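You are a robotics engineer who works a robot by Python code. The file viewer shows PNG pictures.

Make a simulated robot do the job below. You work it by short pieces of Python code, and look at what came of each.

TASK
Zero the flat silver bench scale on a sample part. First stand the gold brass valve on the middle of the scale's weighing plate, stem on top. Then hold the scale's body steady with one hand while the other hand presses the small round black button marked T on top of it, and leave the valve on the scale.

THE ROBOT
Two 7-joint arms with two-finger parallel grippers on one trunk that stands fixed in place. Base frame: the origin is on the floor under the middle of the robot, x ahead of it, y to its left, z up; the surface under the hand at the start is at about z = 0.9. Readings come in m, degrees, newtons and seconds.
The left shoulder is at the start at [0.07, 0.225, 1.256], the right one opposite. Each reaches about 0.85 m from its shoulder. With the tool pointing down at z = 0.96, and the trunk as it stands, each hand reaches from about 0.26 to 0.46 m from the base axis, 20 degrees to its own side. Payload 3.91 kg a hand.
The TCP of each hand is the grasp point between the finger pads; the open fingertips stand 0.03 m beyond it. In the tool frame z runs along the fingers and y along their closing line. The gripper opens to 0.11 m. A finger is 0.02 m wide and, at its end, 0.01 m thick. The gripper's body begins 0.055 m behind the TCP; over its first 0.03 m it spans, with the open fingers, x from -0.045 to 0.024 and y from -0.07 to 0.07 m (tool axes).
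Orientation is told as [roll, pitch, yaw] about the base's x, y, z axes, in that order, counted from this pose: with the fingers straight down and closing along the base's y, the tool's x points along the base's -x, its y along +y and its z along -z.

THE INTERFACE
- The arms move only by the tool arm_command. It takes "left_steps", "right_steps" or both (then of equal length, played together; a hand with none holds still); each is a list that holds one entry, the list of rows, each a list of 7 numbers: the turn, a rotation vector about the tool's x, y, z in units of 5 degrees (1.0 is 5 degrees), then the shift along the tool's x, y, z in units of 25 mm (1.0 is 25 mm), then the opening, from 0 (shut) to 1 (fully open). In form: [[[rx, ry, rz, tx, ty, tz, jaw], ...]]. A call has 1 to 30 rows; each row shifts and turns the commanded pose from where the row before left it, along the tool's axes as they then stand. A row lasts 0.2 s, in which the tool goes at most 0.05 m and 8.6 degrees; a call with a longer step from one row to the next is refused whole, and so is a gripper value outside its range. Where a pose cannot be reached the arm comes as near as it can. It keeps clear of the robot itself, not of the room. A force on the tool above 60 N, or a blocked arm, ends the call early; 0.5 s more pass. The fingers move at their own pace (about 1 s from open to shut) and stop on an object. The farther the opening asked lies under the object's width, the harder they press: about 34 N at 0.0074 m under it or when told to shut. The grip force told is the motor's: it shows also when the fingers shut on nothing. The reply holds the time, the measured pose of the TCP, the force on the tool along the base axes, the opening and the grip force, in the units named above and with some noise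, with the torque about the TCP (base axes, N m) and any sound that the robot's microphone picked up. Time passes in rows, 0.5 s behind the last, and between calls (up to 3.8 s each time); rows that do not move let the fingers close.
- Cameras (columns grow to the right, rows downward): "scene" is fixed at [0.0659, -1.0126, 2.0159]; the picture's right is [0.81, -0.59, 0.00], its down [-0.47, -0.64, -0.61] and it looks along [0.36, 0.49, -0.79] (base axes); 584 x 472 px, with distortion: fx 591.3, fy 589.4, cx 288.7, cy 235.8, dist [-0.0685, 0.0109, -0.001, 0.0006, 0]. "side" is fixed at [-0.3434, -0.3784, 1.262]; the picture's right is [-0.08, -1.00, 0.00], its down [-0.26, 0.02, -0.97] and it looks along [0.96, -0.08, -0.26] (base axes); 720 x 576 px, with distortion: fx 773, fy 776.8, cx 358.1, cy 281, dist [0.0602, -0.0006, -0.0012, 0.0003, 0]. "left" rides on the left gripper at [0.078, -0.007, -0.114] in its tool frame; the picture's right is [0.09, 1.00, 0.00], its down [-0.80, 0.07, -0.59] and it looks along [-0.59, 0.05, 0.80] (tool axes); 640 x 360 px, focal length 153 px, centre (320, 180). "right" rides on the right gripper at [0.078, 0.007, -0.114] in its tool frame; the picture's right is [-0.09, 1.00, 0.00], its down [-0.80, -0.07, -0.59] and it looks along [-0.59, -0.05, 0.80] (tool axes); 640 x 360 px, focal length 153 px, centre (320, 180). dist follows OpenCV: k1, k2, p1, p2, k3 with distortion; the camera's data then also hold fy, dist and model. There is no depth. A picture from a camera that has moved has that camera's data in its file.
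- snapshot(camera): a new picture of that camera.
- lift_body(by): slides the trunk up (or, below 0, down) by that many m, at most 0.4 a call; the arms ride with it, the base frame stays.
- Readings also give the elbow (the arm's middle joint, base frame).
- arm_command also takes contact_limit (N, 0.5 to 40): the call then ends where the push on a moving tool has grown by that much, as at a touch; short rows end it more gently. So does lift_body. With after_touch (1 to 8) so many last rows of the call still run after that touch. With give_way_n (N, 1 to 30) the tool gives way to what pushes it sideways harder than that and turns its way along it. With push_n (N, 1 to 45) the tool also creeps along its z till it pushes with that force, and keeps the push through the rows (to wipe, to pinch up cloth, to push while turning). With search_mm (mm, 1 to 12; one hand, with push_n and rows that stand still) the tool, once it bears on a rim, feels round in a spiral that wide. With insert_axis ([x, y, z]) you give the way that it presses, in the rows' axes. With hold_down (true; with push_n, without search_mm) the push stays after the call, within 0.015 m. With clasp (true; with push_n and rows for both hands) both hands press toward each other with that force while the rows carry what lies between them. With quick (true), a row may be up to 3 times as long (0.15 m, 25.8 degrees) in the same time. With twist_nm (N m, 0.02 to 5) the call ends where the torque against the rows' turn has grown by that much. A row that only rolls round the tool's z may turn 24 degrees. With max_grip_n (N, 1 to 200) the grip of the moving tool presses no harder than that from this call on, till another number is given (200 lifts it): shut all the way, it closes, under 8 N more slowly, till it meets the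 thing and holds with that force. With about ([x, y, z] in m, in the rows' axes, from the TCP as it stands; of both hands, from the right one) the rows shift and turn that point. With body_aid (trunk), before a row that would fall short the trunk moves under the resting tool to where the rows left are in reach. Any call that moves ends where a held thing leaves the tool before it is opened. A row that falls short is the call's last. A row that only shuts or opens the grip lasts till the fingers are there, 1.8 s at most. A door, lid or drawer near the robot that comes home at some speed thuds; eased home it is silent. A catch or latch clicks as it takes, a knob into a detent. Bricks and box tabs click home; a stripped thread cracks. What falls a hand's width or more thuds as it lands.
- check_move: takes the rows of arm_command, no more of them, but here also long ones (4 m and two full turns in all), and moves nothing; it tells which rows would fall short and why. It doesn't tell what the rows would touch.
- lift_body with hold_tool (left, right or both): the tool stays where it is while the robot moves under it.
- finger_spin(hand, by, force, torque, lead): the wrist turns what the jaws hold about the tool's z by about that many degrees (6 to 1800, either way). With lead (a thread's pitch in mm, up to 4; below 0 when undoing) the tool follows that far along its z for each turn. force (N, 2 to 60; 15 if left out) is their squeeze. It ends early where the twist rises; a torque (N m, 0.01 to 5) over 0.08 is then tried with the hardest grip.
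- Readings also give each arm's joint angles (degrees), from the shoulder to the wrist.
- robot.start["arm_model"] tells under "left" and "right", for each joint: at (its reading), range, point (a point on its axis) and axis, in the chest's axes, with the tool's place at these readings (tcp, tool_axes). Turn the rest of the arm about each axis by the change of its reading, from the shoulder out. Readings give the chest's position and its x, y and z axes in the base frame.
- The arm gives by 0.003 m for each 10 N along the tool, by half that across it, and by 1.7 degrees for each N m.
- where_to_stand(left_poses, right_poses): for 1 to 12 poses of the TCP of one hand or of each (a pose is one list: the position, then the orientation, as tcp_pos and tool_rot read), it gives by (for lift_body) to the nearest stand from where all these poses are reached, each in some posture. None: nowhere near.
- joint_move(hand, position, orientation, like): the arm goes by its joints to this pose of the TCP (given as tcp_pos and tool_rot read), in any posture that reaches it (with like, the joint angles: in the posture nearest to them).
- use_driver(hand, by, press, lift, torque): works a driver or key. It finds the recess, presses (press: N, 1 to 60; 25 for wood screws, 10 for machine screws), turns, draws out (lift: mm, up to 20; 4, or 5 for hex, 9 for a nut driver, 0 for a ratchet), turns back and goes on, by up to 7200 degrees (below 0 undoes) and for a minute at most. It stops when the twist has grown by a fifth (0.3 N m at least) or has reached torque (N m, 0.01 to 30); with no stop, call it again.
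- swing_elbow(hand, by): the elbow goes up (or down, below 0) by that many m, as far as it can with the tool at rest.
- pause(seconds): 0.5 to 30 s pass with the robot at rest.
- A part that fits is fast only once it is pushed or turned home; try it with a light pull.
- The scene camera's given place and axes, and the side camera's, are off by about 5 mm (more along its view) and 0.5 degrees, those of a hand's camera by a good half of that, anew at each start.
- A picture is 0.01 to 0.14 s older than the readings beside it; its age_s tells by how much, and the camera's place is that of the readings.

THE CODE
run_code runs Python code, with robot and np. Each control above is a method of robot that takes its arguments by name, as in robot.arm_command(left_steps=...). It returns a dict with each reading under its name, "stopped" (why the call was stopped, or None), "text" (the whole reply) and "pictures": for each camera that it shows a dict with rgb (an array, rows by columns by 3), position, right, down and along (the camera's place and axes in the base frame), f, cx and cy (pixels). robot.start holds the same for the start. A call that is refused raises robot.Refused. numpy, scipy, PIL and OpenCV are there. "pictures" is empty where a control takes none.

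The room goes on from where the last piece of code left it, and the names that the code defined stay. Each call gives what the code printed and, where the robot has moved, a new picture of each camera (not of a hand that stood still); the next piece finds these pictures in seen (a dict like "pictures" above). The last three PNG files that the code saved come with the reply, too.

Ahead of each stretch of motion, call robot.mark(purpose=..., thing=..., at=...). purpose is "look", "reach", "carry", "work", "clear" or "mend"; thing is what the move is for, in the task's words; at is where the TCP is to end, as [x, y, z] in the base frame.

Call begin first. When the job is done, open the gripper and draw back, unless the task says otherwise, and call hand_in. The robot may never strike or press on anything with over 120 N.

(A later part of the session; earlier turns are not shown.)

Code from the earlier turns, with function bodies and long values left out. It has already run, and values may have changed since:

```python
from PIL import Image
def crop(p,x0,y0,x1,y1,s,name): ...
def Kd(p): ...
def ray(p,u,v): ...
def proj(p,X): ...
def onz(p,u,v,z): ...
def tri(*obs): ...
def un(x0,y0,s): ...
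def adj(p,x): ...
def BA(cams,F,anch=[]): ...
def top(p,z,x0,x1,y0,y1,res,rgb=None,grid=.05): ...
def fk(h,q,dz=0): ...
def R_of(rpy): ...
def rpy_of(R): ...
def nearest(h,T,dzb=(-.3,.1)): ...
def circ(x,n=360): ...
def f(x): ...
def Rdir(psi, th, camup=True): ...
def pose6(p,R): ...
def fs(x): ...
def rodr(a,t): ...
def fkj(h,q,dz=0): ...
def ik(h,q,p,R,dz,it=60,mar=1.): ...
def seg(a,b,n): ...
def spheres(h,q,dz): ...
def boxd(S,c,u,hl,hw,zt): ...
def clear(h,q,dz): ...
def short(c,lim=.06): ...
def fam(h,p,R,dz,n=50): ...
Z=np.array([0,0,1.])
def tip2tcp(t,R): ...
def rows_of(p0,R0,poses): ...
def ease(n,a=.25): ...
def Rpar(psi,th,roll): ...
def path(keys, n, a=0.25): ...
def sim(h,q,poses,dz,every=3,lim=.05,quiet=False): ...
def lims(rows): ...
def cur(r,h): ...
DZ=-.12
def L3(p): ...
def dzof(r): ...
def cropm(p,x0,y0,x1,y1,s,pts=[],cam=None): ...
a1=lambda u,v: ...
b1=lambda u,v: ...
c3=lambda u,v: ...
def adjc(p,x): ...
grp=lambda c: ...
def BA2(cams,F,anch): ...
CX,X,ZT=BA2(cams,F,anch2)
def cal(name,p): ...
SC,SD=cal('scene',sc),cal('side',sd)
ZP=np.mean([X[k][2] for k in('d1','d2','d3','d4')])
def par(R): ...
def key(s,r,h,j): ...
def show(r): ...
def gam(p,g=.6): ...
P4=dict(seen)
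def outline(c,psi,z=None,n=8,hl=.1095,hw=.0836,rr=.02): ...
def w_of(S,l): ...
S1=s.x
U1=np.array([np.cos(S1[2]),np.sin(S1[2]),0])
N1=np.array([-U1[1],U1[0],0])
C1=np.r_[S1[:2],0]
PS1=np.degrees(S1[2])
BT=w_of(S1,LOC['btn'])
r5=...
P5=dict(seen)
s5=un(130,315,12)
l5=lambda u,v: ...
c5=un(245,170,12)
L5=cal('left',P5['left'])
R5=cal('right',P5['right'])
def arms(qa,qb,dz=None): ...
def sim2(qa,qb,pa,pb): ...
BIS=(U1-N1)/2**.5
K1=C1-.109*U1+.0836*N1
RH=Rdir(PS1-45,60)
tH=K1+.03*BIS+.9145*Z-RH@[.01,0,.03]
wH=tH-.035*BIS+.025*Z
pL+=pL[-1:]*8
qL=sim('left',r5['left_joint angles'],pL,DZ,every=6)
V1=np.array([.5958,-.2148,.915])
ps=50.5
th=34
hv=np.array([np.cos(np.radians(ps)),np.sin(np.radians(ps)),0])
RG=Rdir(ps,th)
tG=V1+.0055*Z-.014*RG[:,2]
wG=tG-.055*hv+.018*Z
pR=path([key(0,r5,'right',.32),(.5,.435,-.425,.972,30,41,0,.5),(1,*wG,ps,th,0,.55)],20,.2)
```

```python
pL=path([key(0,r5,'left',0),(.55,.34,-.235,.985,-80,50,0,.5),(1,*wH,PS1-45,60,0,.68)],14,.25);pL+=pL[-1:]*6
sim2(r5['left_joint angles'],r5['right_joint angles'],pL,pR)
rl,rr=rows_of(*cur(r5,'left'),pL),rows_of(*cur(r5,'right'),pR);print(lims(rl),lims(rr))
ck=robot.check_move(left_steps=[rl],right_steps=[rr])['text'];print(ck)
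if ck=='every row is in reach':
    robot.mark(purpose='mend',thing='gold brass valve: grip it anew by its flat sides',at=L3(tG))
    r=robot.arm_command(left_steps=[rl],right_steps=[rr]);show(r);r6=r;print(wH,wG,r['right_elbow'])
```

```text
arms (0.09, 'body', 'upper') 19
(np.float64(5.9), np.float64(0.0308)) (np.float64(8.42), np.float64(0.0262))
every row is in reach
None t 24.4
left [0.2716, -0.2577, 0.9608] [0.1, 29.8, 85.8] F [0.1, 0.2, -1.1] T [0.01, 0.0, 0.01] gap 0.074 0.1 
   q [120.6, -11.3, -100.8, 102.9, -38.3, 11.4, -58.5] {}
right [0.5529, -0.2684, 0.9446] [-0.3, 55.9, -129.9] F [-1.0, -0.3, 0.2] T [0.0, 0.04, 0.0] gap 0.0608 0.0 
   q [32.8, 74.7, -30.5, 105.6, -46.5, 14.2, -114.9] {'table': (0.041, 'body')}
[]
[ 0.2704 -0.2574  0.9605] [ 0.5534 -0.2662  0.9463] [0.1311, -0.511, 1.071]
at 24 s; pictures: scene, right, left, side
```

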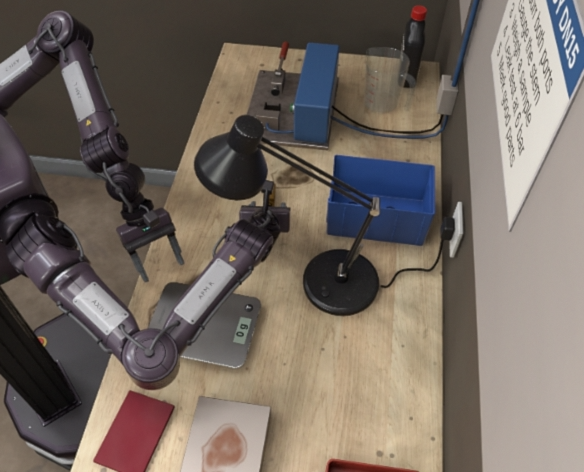

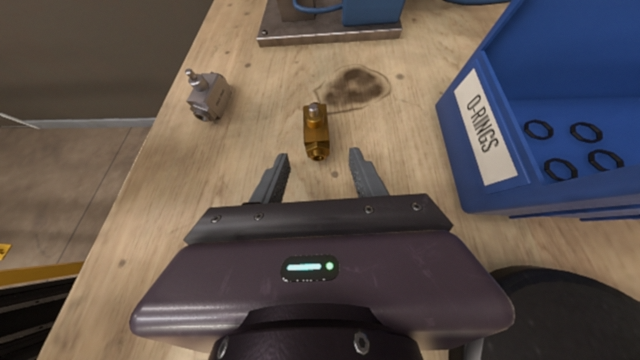

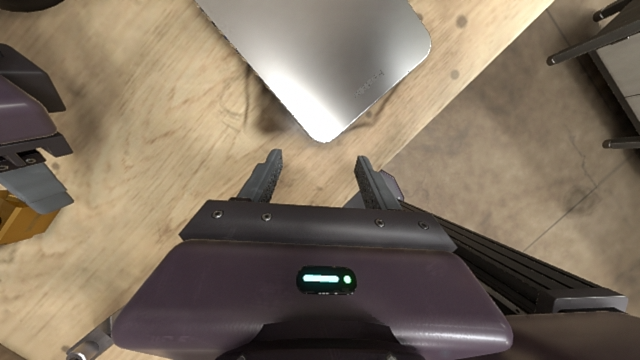

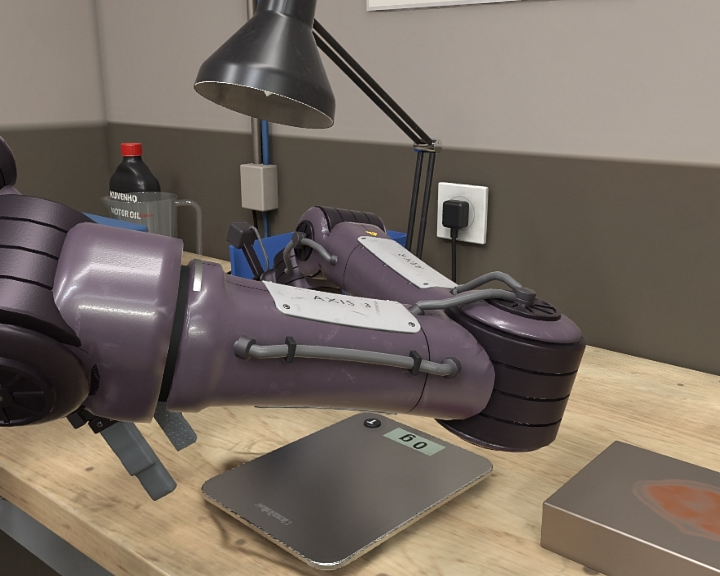

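```python
P6=dict(seen);R6=cal('right',P6['right']);L6=cal('left',P6['left'])
nv=np.array([-hv[1],hv[0],0])
box=[V1+a*.026*hv+b*.013*nv+c*.015*Z for a in(-1,1) for b in(-1,1) for c in(-1,1)]+[V1+.0368*Z,V1-.038*hv]
Image.fromarray(cropm(P6['right'],265,85,375,185,10,box,R6)).save('a.png')
Image.fromarray(cropm(P6['left'],220,30,440,200,6,list(outline(C1,S1[2]))+[K1+ZP*Z+a*U1 for a in(.04,.08,.12)]+[K1+ZP*Z-a*N1 for a in(.04,.08,.12)],L6)).save('b.png')
for pq in(50,65):
    RQ=Rdir(pq,th);tQ=C1-.006*U1+(ZP+.015+.0055)*Z-.014*RQ[:,2]
    pC=path([(0,*tG,ps,th,0,0),(.18,*(tG-.025*hv+.026*Z),ps,th,0,0),(.5,.435,-.365,.967,ps+(pq-ps)*.4,th,0,0),(.88,*(tQ+[.018,.004,.019]),pq,th,0,0),(1,*(tQ+.008*Z),pq,th,0,0)],22,.2)
    qg,_=ik('right',r6['right_joint angles'],tG,RG,DZ)
    sim('right',qg,pC,DZ,every=3,lim=.07);sim2(r6['left_joint angles'],qg,pL[-1:]*22,pC)
    print(robot.check_move(right_steps=[rows_of(*cur(r6,'right'),[(tG,RG,.5)]+pC+[(tQ-.003*Z,RQ,0)])])['text'])
```

```text
2 [ 0.585 -0.228  0.941] [  41.   63.  -34.  100.  -53.    7. -118.] [ 0.18 -0.49  1.04]  {'lamp': (0.067, 'j5'), 'table': (0.036, 'body'), 'bin': (0.06, 'body'), 'block': (0.061, 'elbow')}
   5 [ 0.561 -0.256  0.958] [  36.   71.  -30.  104.  -51.   12. -115.] [ 0.15 -0.5   1.06]  {'lamp': (0.053, 'j5'), 'table': (0.052, 'body'), 'bin': (0.06, 'body')}
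   8 [ 0.488 -0.326  0.965] [  18.  106.  -34.  114.  -15.   30. -102.] [ 0.06 -0.52  1.21]  {'table': (0.06, 'body')}
   11 [ 0.412 -0.377  0.967] [  27.  123.  -58.  120.    3.   40. -102.] [ 0.01 -0.49  1.27]  {'table': (0.061, 'body')}
   14 [ 0.338 -0.406  0.967] [  32.  134.  -73.  123.   10.   48. -107.] [-0.03 -0.45  1.3 ]  {'table': (0.061, 'body')}
   17 [ 0.284 -0.423  0.965] [  33.  141.  -83.  125.   14.   54. -112.] [-0.05 -0.43  1.32]  {'table': (0.06, 'body')}
   20 [ 0.266 -0.427  0.956] [  33.  141.  -86.  125.   15.   55. -115.] [-0.05 -0.43  1.32]  {'table': (0.05, 'body'), 'block': (0.061, 'body')}
   21 [ 0.265 -0.427  0.954] [  33.  141.  -87.  125.   15.   55. -115.] [-0.05 -0.43  1.32]  {'table': (0.049, 'body'), 'block': (0.06, 'body')}
right worst {'lamp': (0.053, 'j5', 5), 'table': (0.025, 'body', 0), 'bin': (0.059, 'body', 0), 'block': (0.059, 'elbow', 0)}
arms (0.073, 'cam', 'upper') 0
every row is in reach
   2 [ 0.585 -0.228  0.941] [  41.   63.  -34.  100.  -53.    7. -118.] [ 0.18 -0.49  1.04]  {'lamp': (0.067, 'j5'), 'table': (0.036, 'body'), 'bin': (0.06, 'body'), 'block': (0.061, 'elbow')}
   5 [ 0.561 -0.256  0.958] [  36.   70.  -30.  104.  -52.   12. -115.] [ 0.15 -0.5   1.06]  {'lamp': (0.053, 'j5'), 'table': (0.052, 'body'), 'bin': (0.06, 'body')}
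   8 [ 0.487 -0.326  0.965] [  17.  104.  -32.  112.  -18.   34. -106.] [ 0.07 -0.52  1.2 ]  {'table': (0.06, 'body')}
   11 [ 0.412 -0.377  0.967] [  26.  120.  -54.  116.   -2.   47. -107.] [ 0.02 -0.49  1.26]  {'table': (0.061, 'body')}
   14 [ 0.34  -0.407  0.967] [  29.  129.  -67.  117.    4.   58. -114.] [-0.01 -0.47  1.29]  {'table': (0.061, 'body')}
   17 [ 0.287 -0.425  0.965] [  29.  135.  -75.  118.    7.   65. -121.] [-0.02 -0.45  1.31]  {'table': (0.06, 'body')}
   20 [ 0.269 -0.429  0.956] [  28.  136.  -78.  118.    8.   66. -124.] [-0.02 -0.45  1.32]  {'table': (0.05, 'body'), 'block': (0.061, 'j6')}
   21 [ 0.268 -0.429  0.954] [  28.  136.  -78.  118.    8.   66. -124.] [-0.02 -0.45  1.32]  {'table': (0.049, 'body'), 'block': (0.059, 'j6')}
right worst {'lamp': (0.053, 'j5', 5), 'table': (0.025, 'body', 0), 'bin': (0.059, 'body', 0), 'block': (0.059, 'elbow', 0)}
arms (0.073, 'cam', 'upper') 0
every row is in reach
at 24 s; pictures: scene, side, a.png, b.png
```

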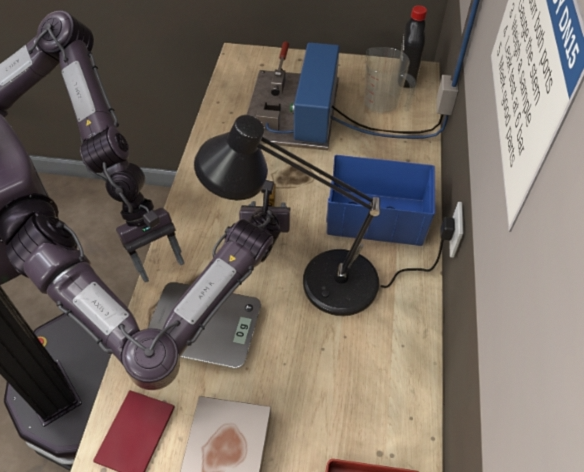

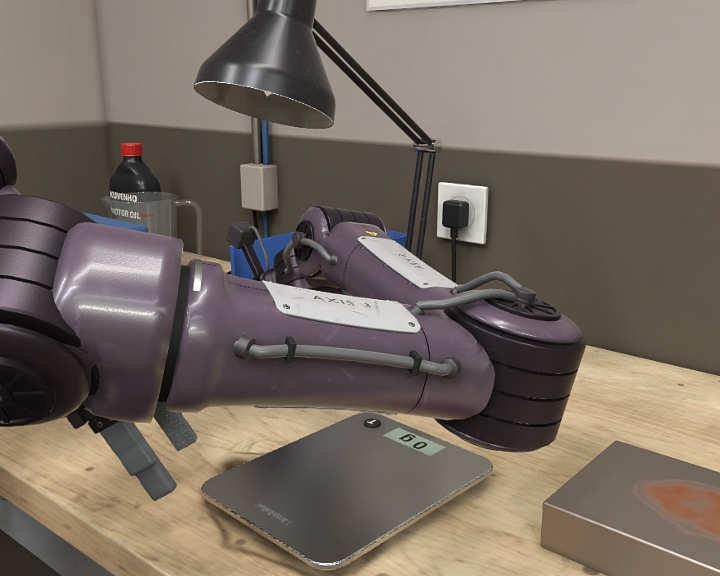

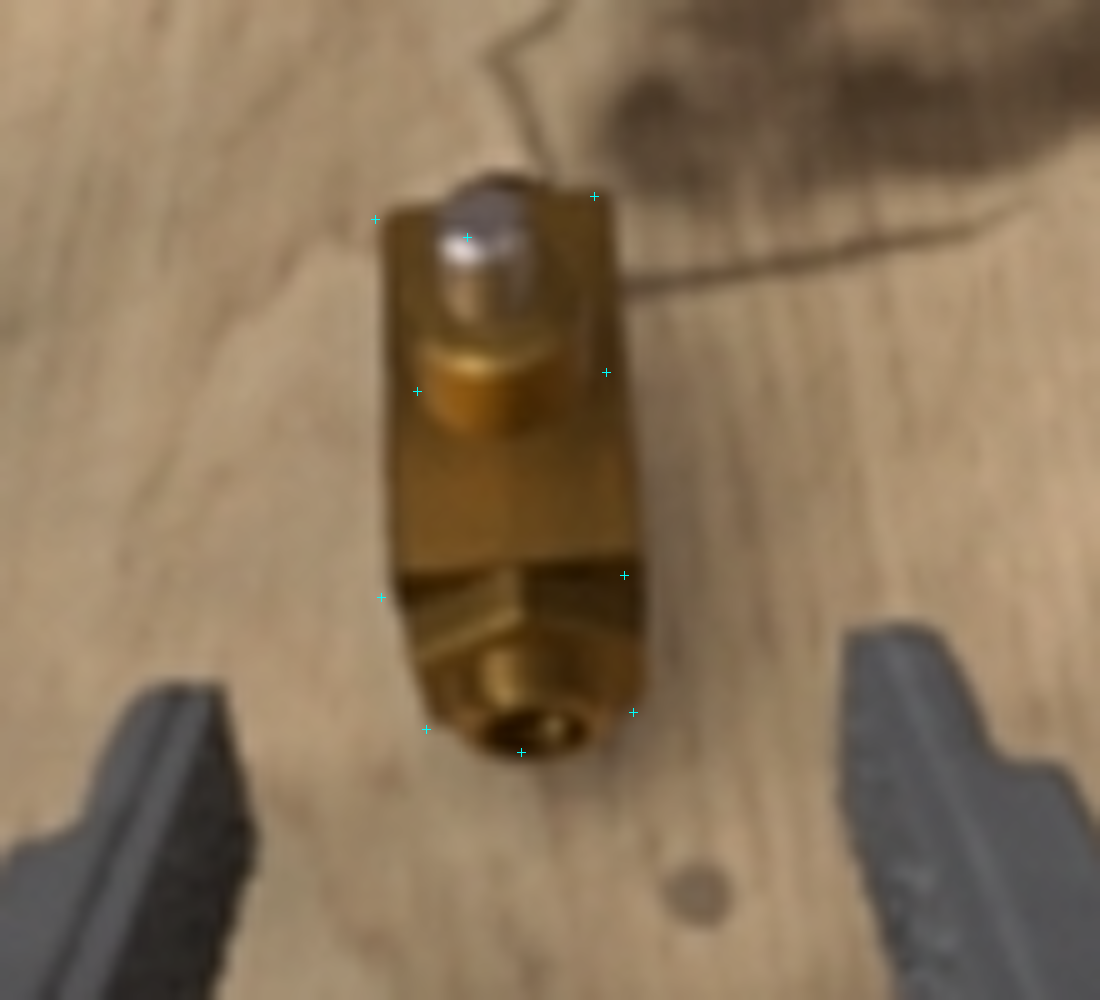

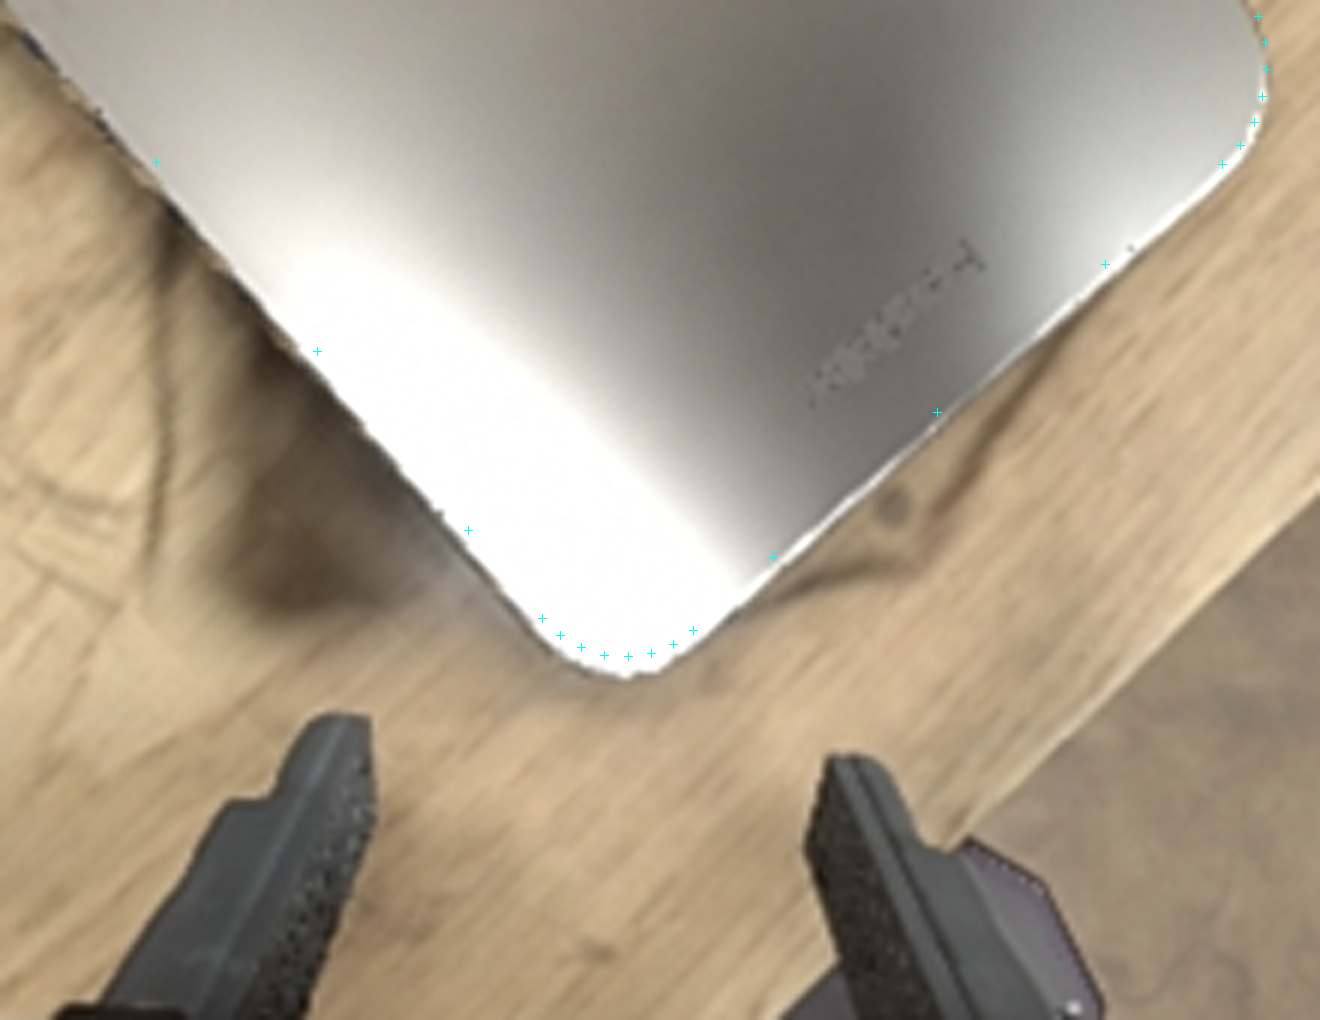

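```python
V1=V1+.0025*hv-.0015*nv;tG=V1+.0062*Z-.014*RG[:,2]
pR=path([key(0,r6,'right',.55),(1,*tG,ps,th,0,.45)],6,.35)
rr=rows_of(*cur(r6,'right'),pR)+[[0,0,0,0,0,0,0]];print(lims(rr))
robot.mark(purpose='mend',thing='gold brass valve: grip it anew by its flat sides',at=L3(tG))
r=robot.arm_command(right_steps=[rr]);show(r);r7=r;print(tG,r['right_elbow'])
```

```text
(np.float64(0.06), np.float64(0.0141))
None t 26.6
left [0.2716, -0.2576, 0.9608] [0.1, 29.8, 85.8] F [-0.1, 0.8, 0.6] T [0.02, 0.02, 0.0] gap 0.074 0.1 
   q [120.6, -11.3, -100.8, 102.9, -38.3, 11.4, -58.5] {}
right [0.5919, -0.221, 0.9291] [0.3, 55.9, -129.0] F [-0.3, 0.1, -0.1] T [0.01, -0.06, -0.02] gap 0.0279 33.5 
   q [41.2, 61.8, -36.0, 99.2, -51.1, 5.9, -118.3] {'table': (0.026, 'body')}
[]
[ 0.5912 -0.2228  0.929 ] [0.1808, -0.4863, 1.0316]
at 27 s; pictures: scene, right, side
```

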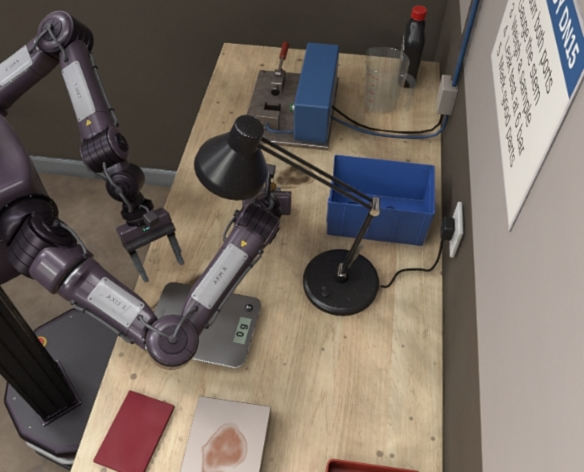

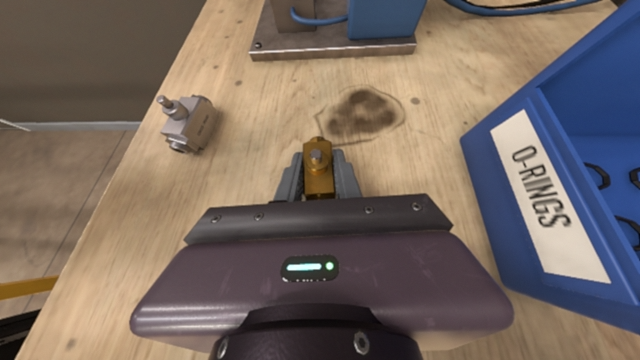

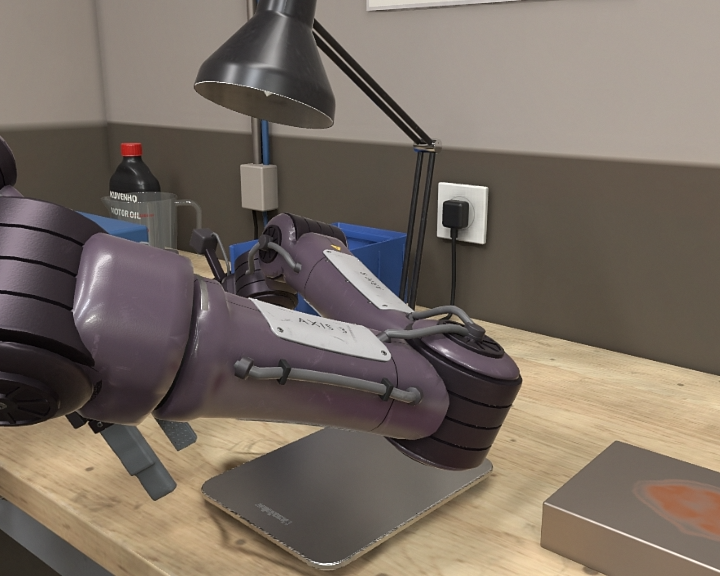

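```python
P7=dict(seen)
pg,Rg=cur(r7,'right');vt=Rg.T@(V1-pg);vt[1]=0;print(vt)
pq=52;RQ=Rdir(pq,th);VQ=C1+[0,.001,0]-.006*U1+(ZP+.015)*Z;tQ=VQ-RQ@vt
pC=path([key(0,r7,'right',0),(.18,*(tG-.025*hv+.026*Z),ps,th,0,0),(.53,.435,-.365,.967,51,th,0,0),(.88,*(tQ+[.018,.004,.019]),pq,th,0,0),(1,*(tQ+.007*Z),pq,th,0,0)],22,.2)
sim('right',r7['right_joint angles'],pC,DZ,quiet=True,lim=.07)
rr=rows_of(*cur(r7,'right'),pC);print(lims(rr))
ck=robot.check_move(right_steps=[rr])['text'];print(ck)
if ck=='every row is in reach':
    robot.mark(purpose='carry',thing='gold brass valve',at=L3(tQ))
    r=robot.arm_command(right_steps=[rr]);show(r);r8=r;print(tQ,r['right_elbow'])
```

```text
[-0.0062  0.      0.016 ]
right worst {'lamp': (0.052, 'j5', 5), 'table': (0.026, 'body', 0), 'bin': (0.058, 'body', 0), 'block': (0.061, 'elbow', 0)}
(np.float64(0.21), np.float64(0.0342))
every row is in reach
None t 31.3
left [0.2716, -0.2578, 0.9608] [0.1, 29.8, 85.8] F [-0.6, 0.4, 0.3] T [-0.01, 0.01, 0.01] gap 0.074 0.1 
   q [120.6, -11.1, -100.9, 102.8, -38.2, 11.5, -58.7] {}
right [0.266, -0.4247, 0.9537] [0.1, 56.0, -128.0] F [0.1, -0.2, -3.2] T [-0.01, 0.04, -0.02] gap 0.0279 34.1 
   q [34.7, 141.2, -86.0, 125.1, 10.8, 56.0, -117.8] {'table': (0.048, 'body')}
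[]
[ 0.2667 -0.4252  0.9471] [-0.0554, -0.4291, 1.3206]
at 31 s; pictures: scene, right, side
```

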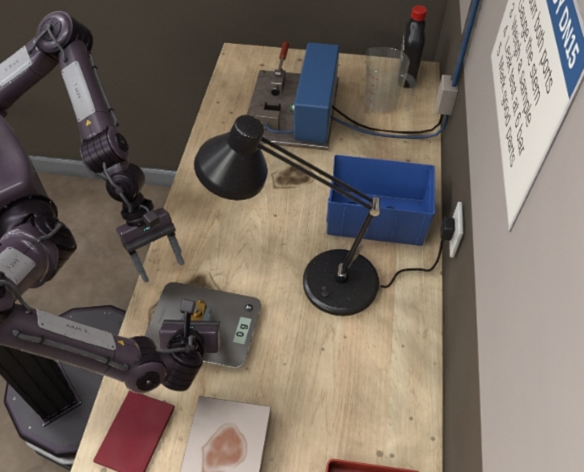

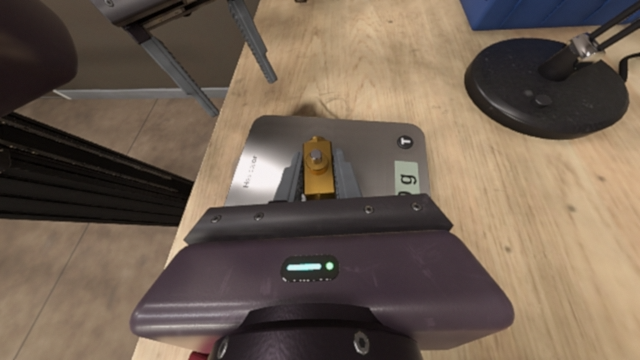

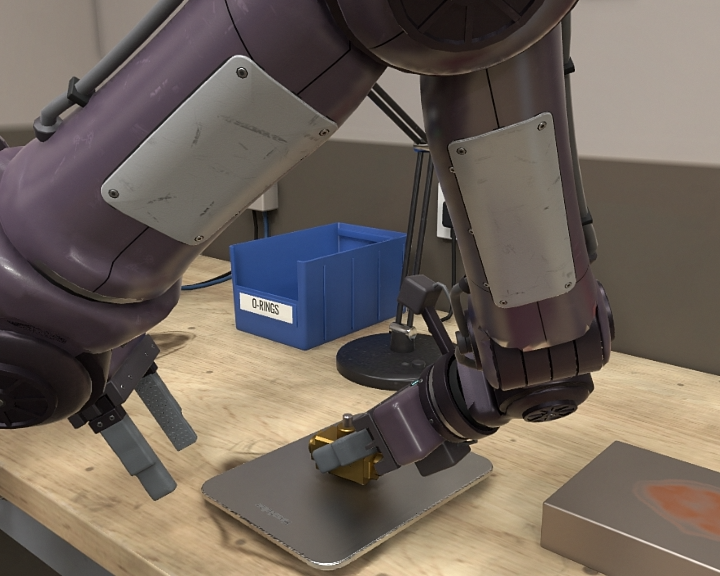

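```python
p,R=cur(r8,'right')
rr=rows_of(p,R,[(p-d*Z,R,0) for d in(.0025,.0045,.006,.007,.008,.009)])
robot.mark(purpose='carry',thing='gold brass valve',at=L3(tQ))
r=robot.arm_command(right_steps=[rr],contact_limit=3);show(r);r9=r
```

```text
stopped in row 4 (right hand): the force on the tool changed by as much as was asked; the commanded pose now lies on the row's line, as far along as the tool got t 32.7
left [0.2717, -0.2578, 0.9607] [0.1, 29.8, 85.8] F [0.2, -0.3, 0.0] T [-0.01, 0.0, -0.01] gap 0.074 0.0 
   q [120.6, -11.1, -100.9, 102.8, -38.2, 11.5, -58.7] {}
right [0.2663, -0.4257, 0.9483] [0.1, 56.0, -128.0] F [-0.1, -0.4, -3.9] T [-0.04, 0.02, -0.02] gap 0.0279 33.4 
   q [34.4, 140.4, -86.5, 124.9, 10.9, 55.6, -118.4] {'table': (0.043, 'body')}
["stopped in row 4 (right hand): the force on the tool changed by as much as was asked; the commanded pose now lies on the row's line, as far along as the tool got"]
at 33 s; pictures: scene, right, side
```

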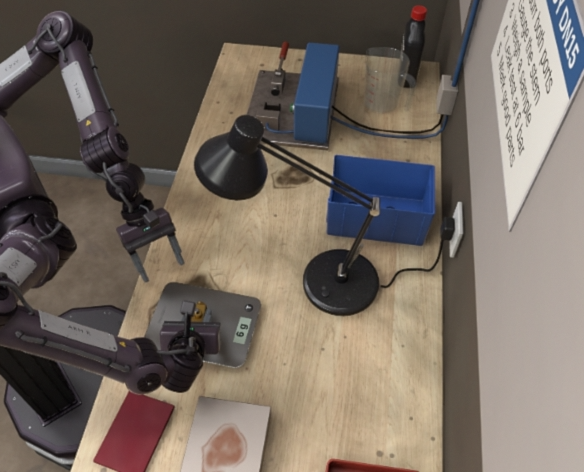

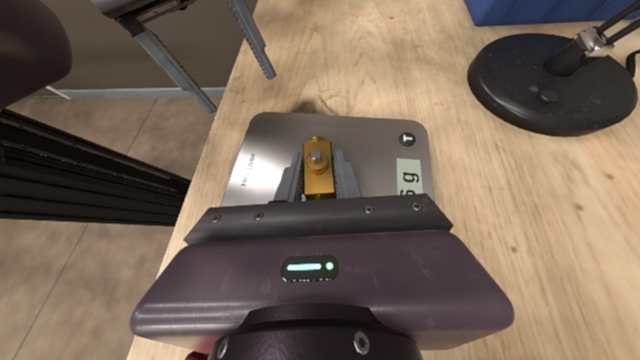

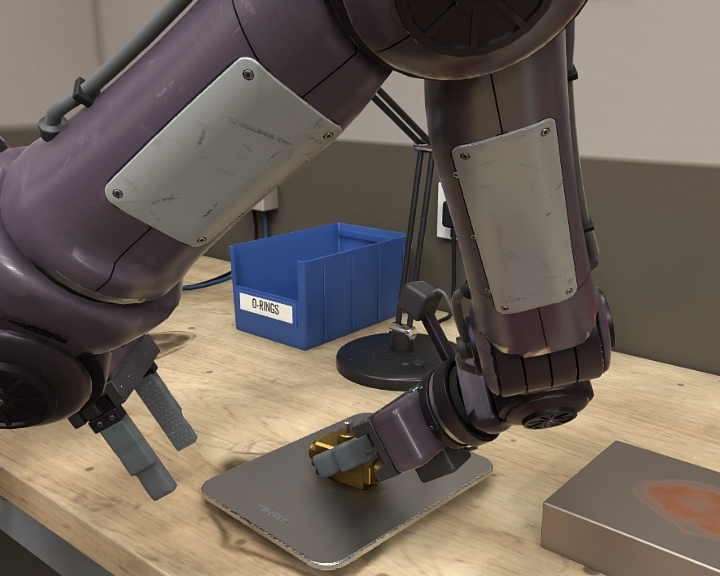

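```python
P9=dict(seen);R9=cal('right',P9['right'])
print('button',onz(R9,407.5,139,.921),BT)
BT=np.array([.3745,-.4515,.921]);RB=Rdir(45,68);tB=BT-RB@[-.009,0,.03]
p,R=cur(r9,'right');p1=p-.001*Z;hq=np.array([np.cos(np.radians(52)),np.sin(np.radians(52)),0])
pR=path([(0,*p1,*par(R),.5),(.35,*(p1-.04*hq+.04*Z),52,42,0,.5),(.7,.315,-.468,.99,48,57,0,.2),(1,*(tB+.016*Z),45,68,0,0)],13,.25)
K1=C1-.109*U1+.0836*N1-.002*BIS;tH=K1+.029*BIS+.9145*Z-RH@[.01,0,.03]
pL=path([key(0,r9,'left',.68),(.6,*(tH-.012*BIS+.003*Z),PS1-45,60,0,.68),(1,*tH,PS1-45,60,0,.68)],13,.3)
sim('right',r9['right_joint angles'],pR,DZ,quiet=True,lim=.07);sim2(r9['left_joint angles'],r9['right_joint angles'],pL,pR)
rr=rows_of(p1,R,pR);rl=rows_of(*cur(r9,'left'),pL);print(lims(rl),lims(rr))
ck=robot.check_move(left_steps=[rl],right_steps=[rr])['text'];print(ck)
if ck=='every row is in reach':
    robot.mark(purpose='clear',thing='gold brass valve',at=L3(p1))
    r=robot.arm_command(right_steps=[rows_of(p,R,[(p1,R,0),(p1,R,.5)])]);show(r)
    robot.mark(purpose='reach',thing="button marked T (right hand) and the scale's body (left hand)",at=L3(tB+.016*Z))
    r=robot.arm_command(left_steps=[rl],right_steps=[rr]);show(r);r10=r;print(tH,tB)
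```

```text
button [ 0.3733 -0.4529  0.921 ] [ 0.3751 -0.4518  0.9207]
right worst {'table': (0.046, 'body', 0), 'block': (0.056, 'body', 1)}
arms (0.091, 'cam', 'body') 12
(np.float64(0.06), np.float64(0.0055)) (np.float64(4.67), np.float64(0.0262))
every row is in reach
None t 33.6
left [0.2716, -0.2576, 0.9608] [0.1, 29.8, 85.8] F [0.0, 0.0, 0.0] T [0.01, 0.0, 0.01] gap 0.074 0.0 
   q [120.5, -11.1, -100.9, 102.8, -38.2, 11.5, -58.7] {}
right [0.2663, -0.4243, 0.9475] [0.0, 56.0, -128.1] F [-0.1, 0.1, -1.0] T [0.02, -0.02, 0.0] gap 0.0548 0.0 
   q [34.5, 140.2, -86.4, 124.8, 10.9, 55.5, -118.2] {'table': (0.043, 'body')}
[]
None t 36.7
left [0.2671, -0.2885, 0.9351] [0.1, 29.8, 85.8] F [-0.6, 0.5, -0.8] T [0.01, 0.01, 0.02] gap 0.074 0.1 
   q [118.1, -18.1, -102.9, 96.3, -37.1, 10.2, -59.2] {}
right [0.3721, -0.4537, 0.9685] [-0.3, 22.5, -135.3] F [0.1, 0.1, -0.2] T [-0.04, 0.02, -0.01] gap 0.0001 23.9 
   q [22.0, 129.9, -37.8, 117.6, -39.2, 37.1, -108.2] {}
[]
[ 0.2682 -0.2893  0.9355] [ 0.3725 -0.4535  0.9522]
at 37 s; pictures: scene, right, left, side
```

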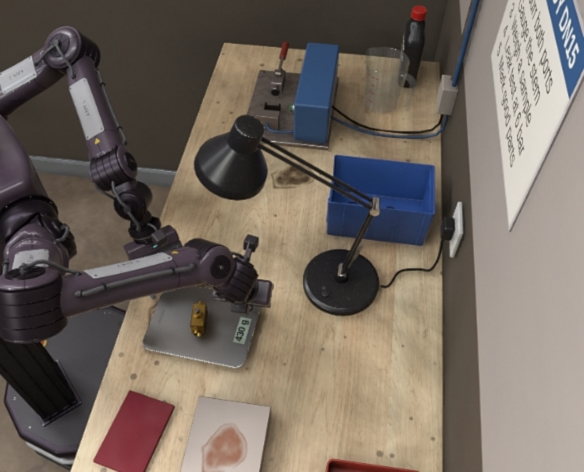

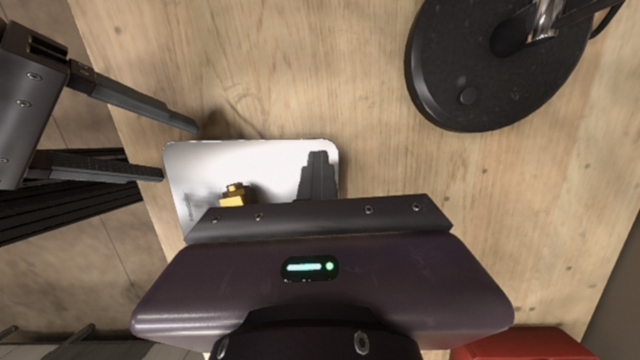

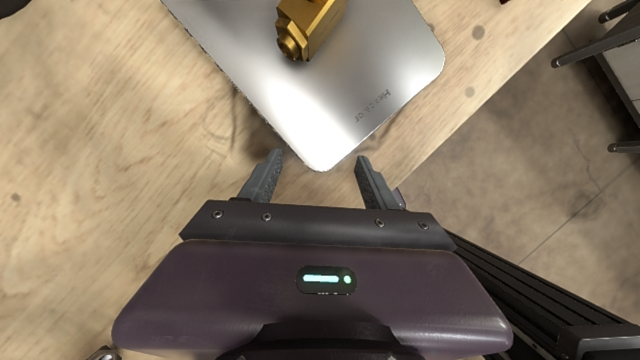

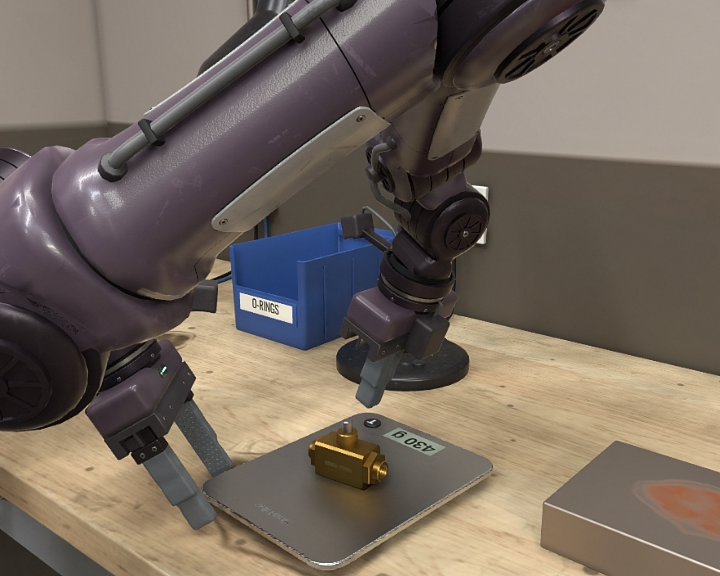

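```python
P10=dict(seen);L10=cal('left',P10['left'])
pl,Rl=cur(r10,'left');pr,Rr=cur(r10,'right')
tl=[pl+Rl@[x,y,.03] for x in(-.01,.01) for y in(-.037,.037)];tr=[pr+Rr@[x,y,.03] for x in(-.01,.01) for y in(-.01,.01)]
print(np.array(tl))
Image.fromarray(cropm(P10['left'],255,115,385,205,10,tl,L10)).save('a.png')
Image.fromarray(cropm(P10['side'],160,380,460,545,5,tl+tr+[BT,VQ+.0368*Z],SD)).save('b.png')
Image.fromarray(cropm(P10['scene'],130,265,290,380,7,[VQ+.0368*Z],SC)).save('c.png')
```

```text
[[ 0.3035 -0.2975  0.904 ]
 [ 0.2297 -0.292   0.9042]
 [ 0.3022 -0.3148  0.914 ]
 [ 0.2284 -0.3093  0.9141]]
at 37 s; pictures: a.png, b.png, c.png
```

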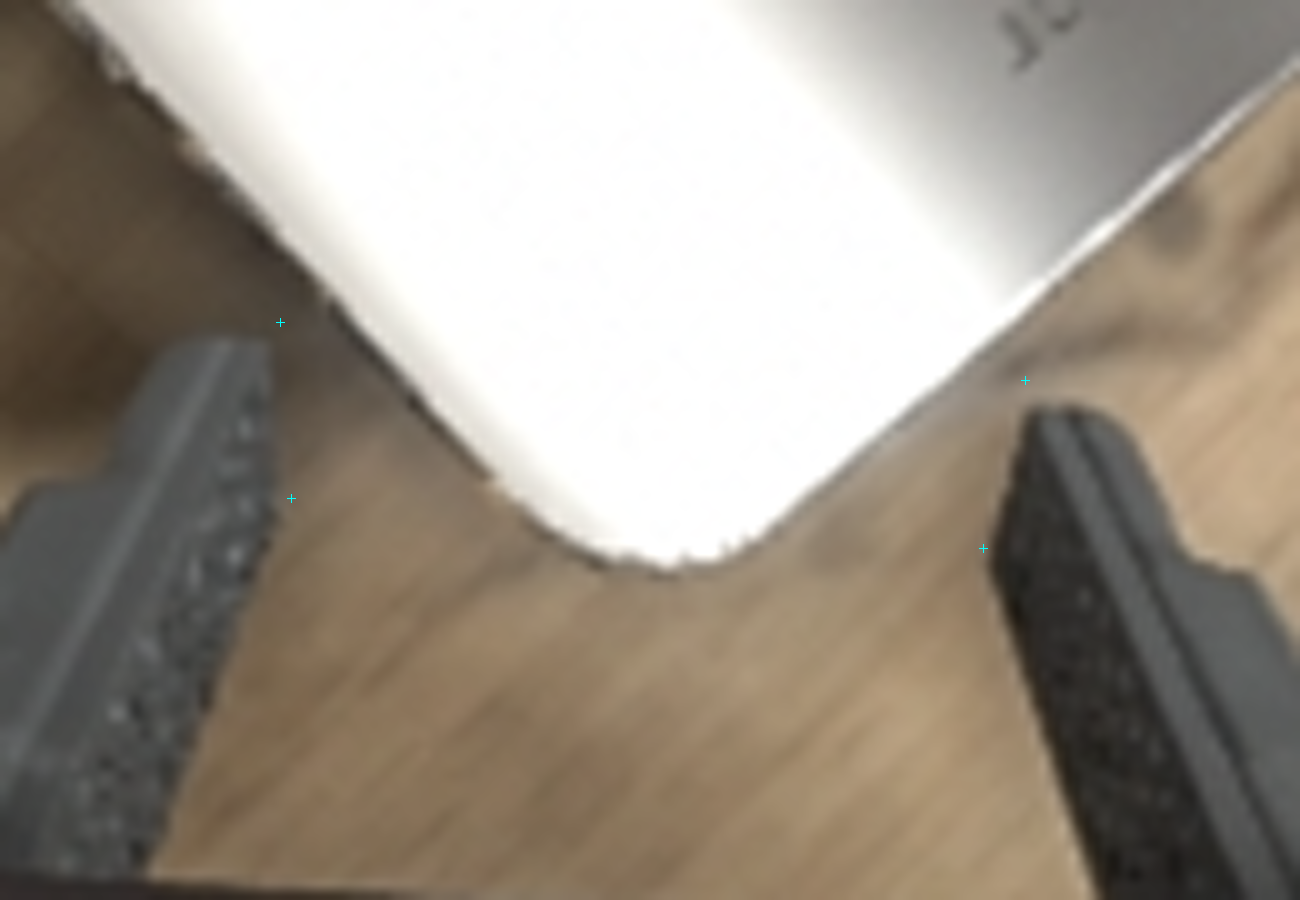

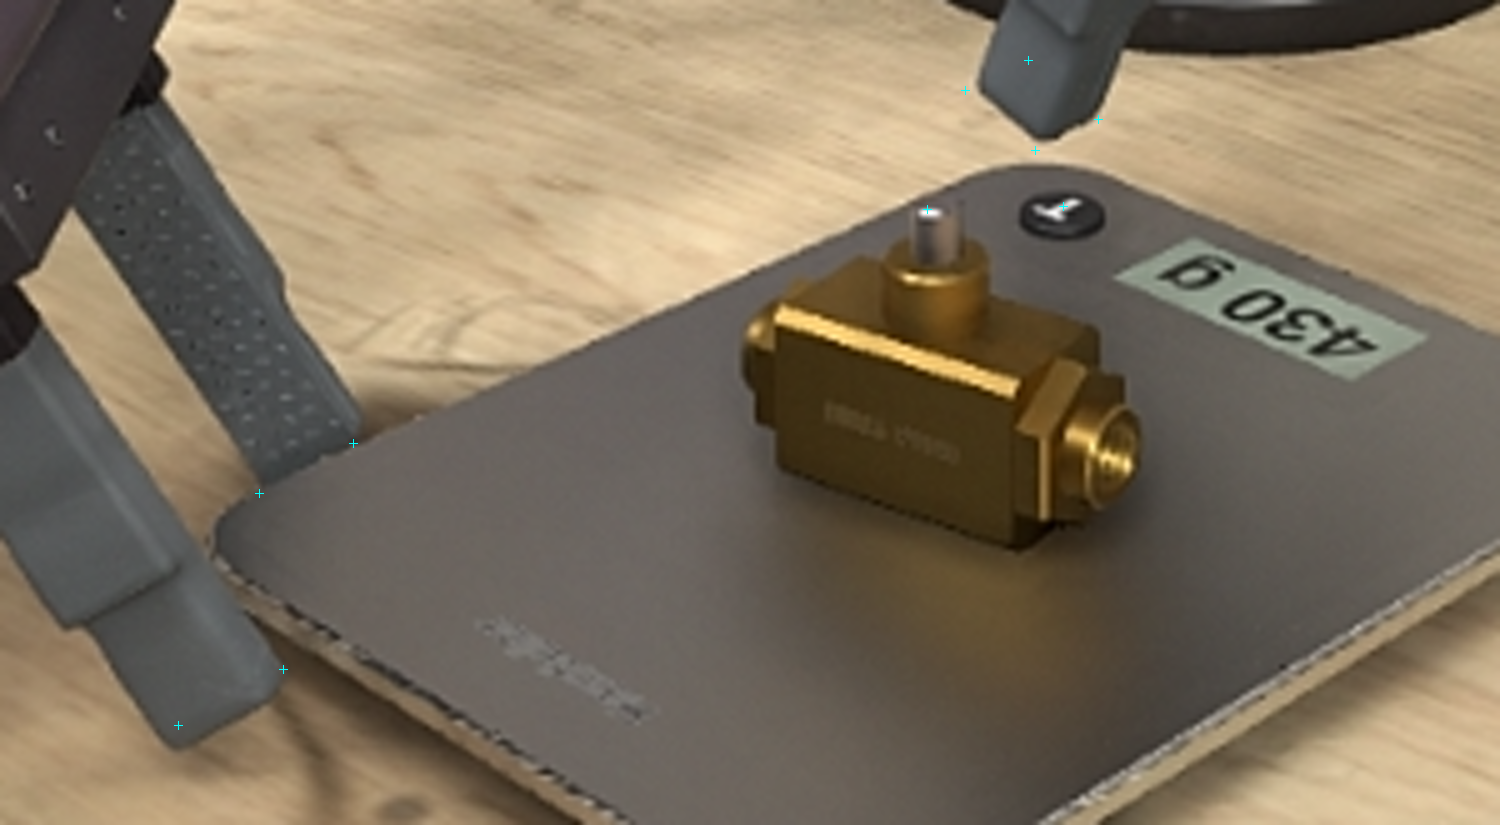

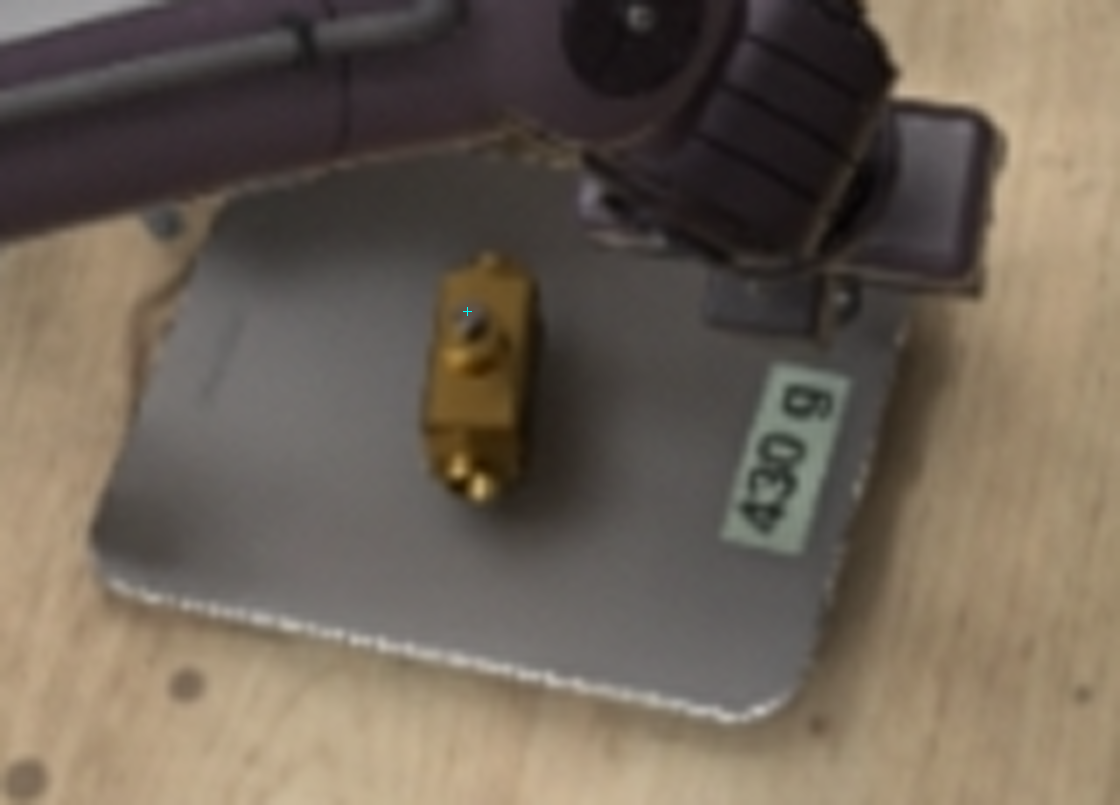

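```python
robot.mark(purpose='work',thing="the scale's body: hold it steady",at=L3(pl))
r=robot.arm_command(left_steps=[[[0,0,0,0,0,0,.45]]*4],max_grip_n=8);show(r);r11=r
Image.fromarray(cropm(robot.snapshot(camera='left')['pictures']['left'],255,115,385,205,10)).save('a.png')
Image.fromarray(cropm(robot.snapshot(camera='side')['pictures']['side'],160,380,460,545,5,[BT],SD)).save('b.png')
```

```text
stopped in row 4 (left hand): the held thing left the tool; the commanded pose is now the measured one t 39.9
left [0.2665, -0.2871, 0.9349] [-0.2, 29.4, 85.7] F [-0.6, 2.1, -0.9] T [0.06, 0.02, 0.02] gap 0.049 2.3 
   q [118.3, -18.0, -102.8, 96.4, -37.5, 10.4, -59.2] {}
right [0.372, -0.4536, 0.9685] [-0.3, 22.4, -135.2] F [0.5, 0.3, 0.8] T [-0.02, -0.04, -0.01] gap 0.0001 23.5 
   q [22.0, 129.9, -37.9, 117.5, -39.1, 37.2, -108.3] {}
['stopped in row 4 (left hand): the held thing left the tool; the commanded pose is now the measured one']
at 40 s; pictures: scene, left, side, a.png, b.png
```

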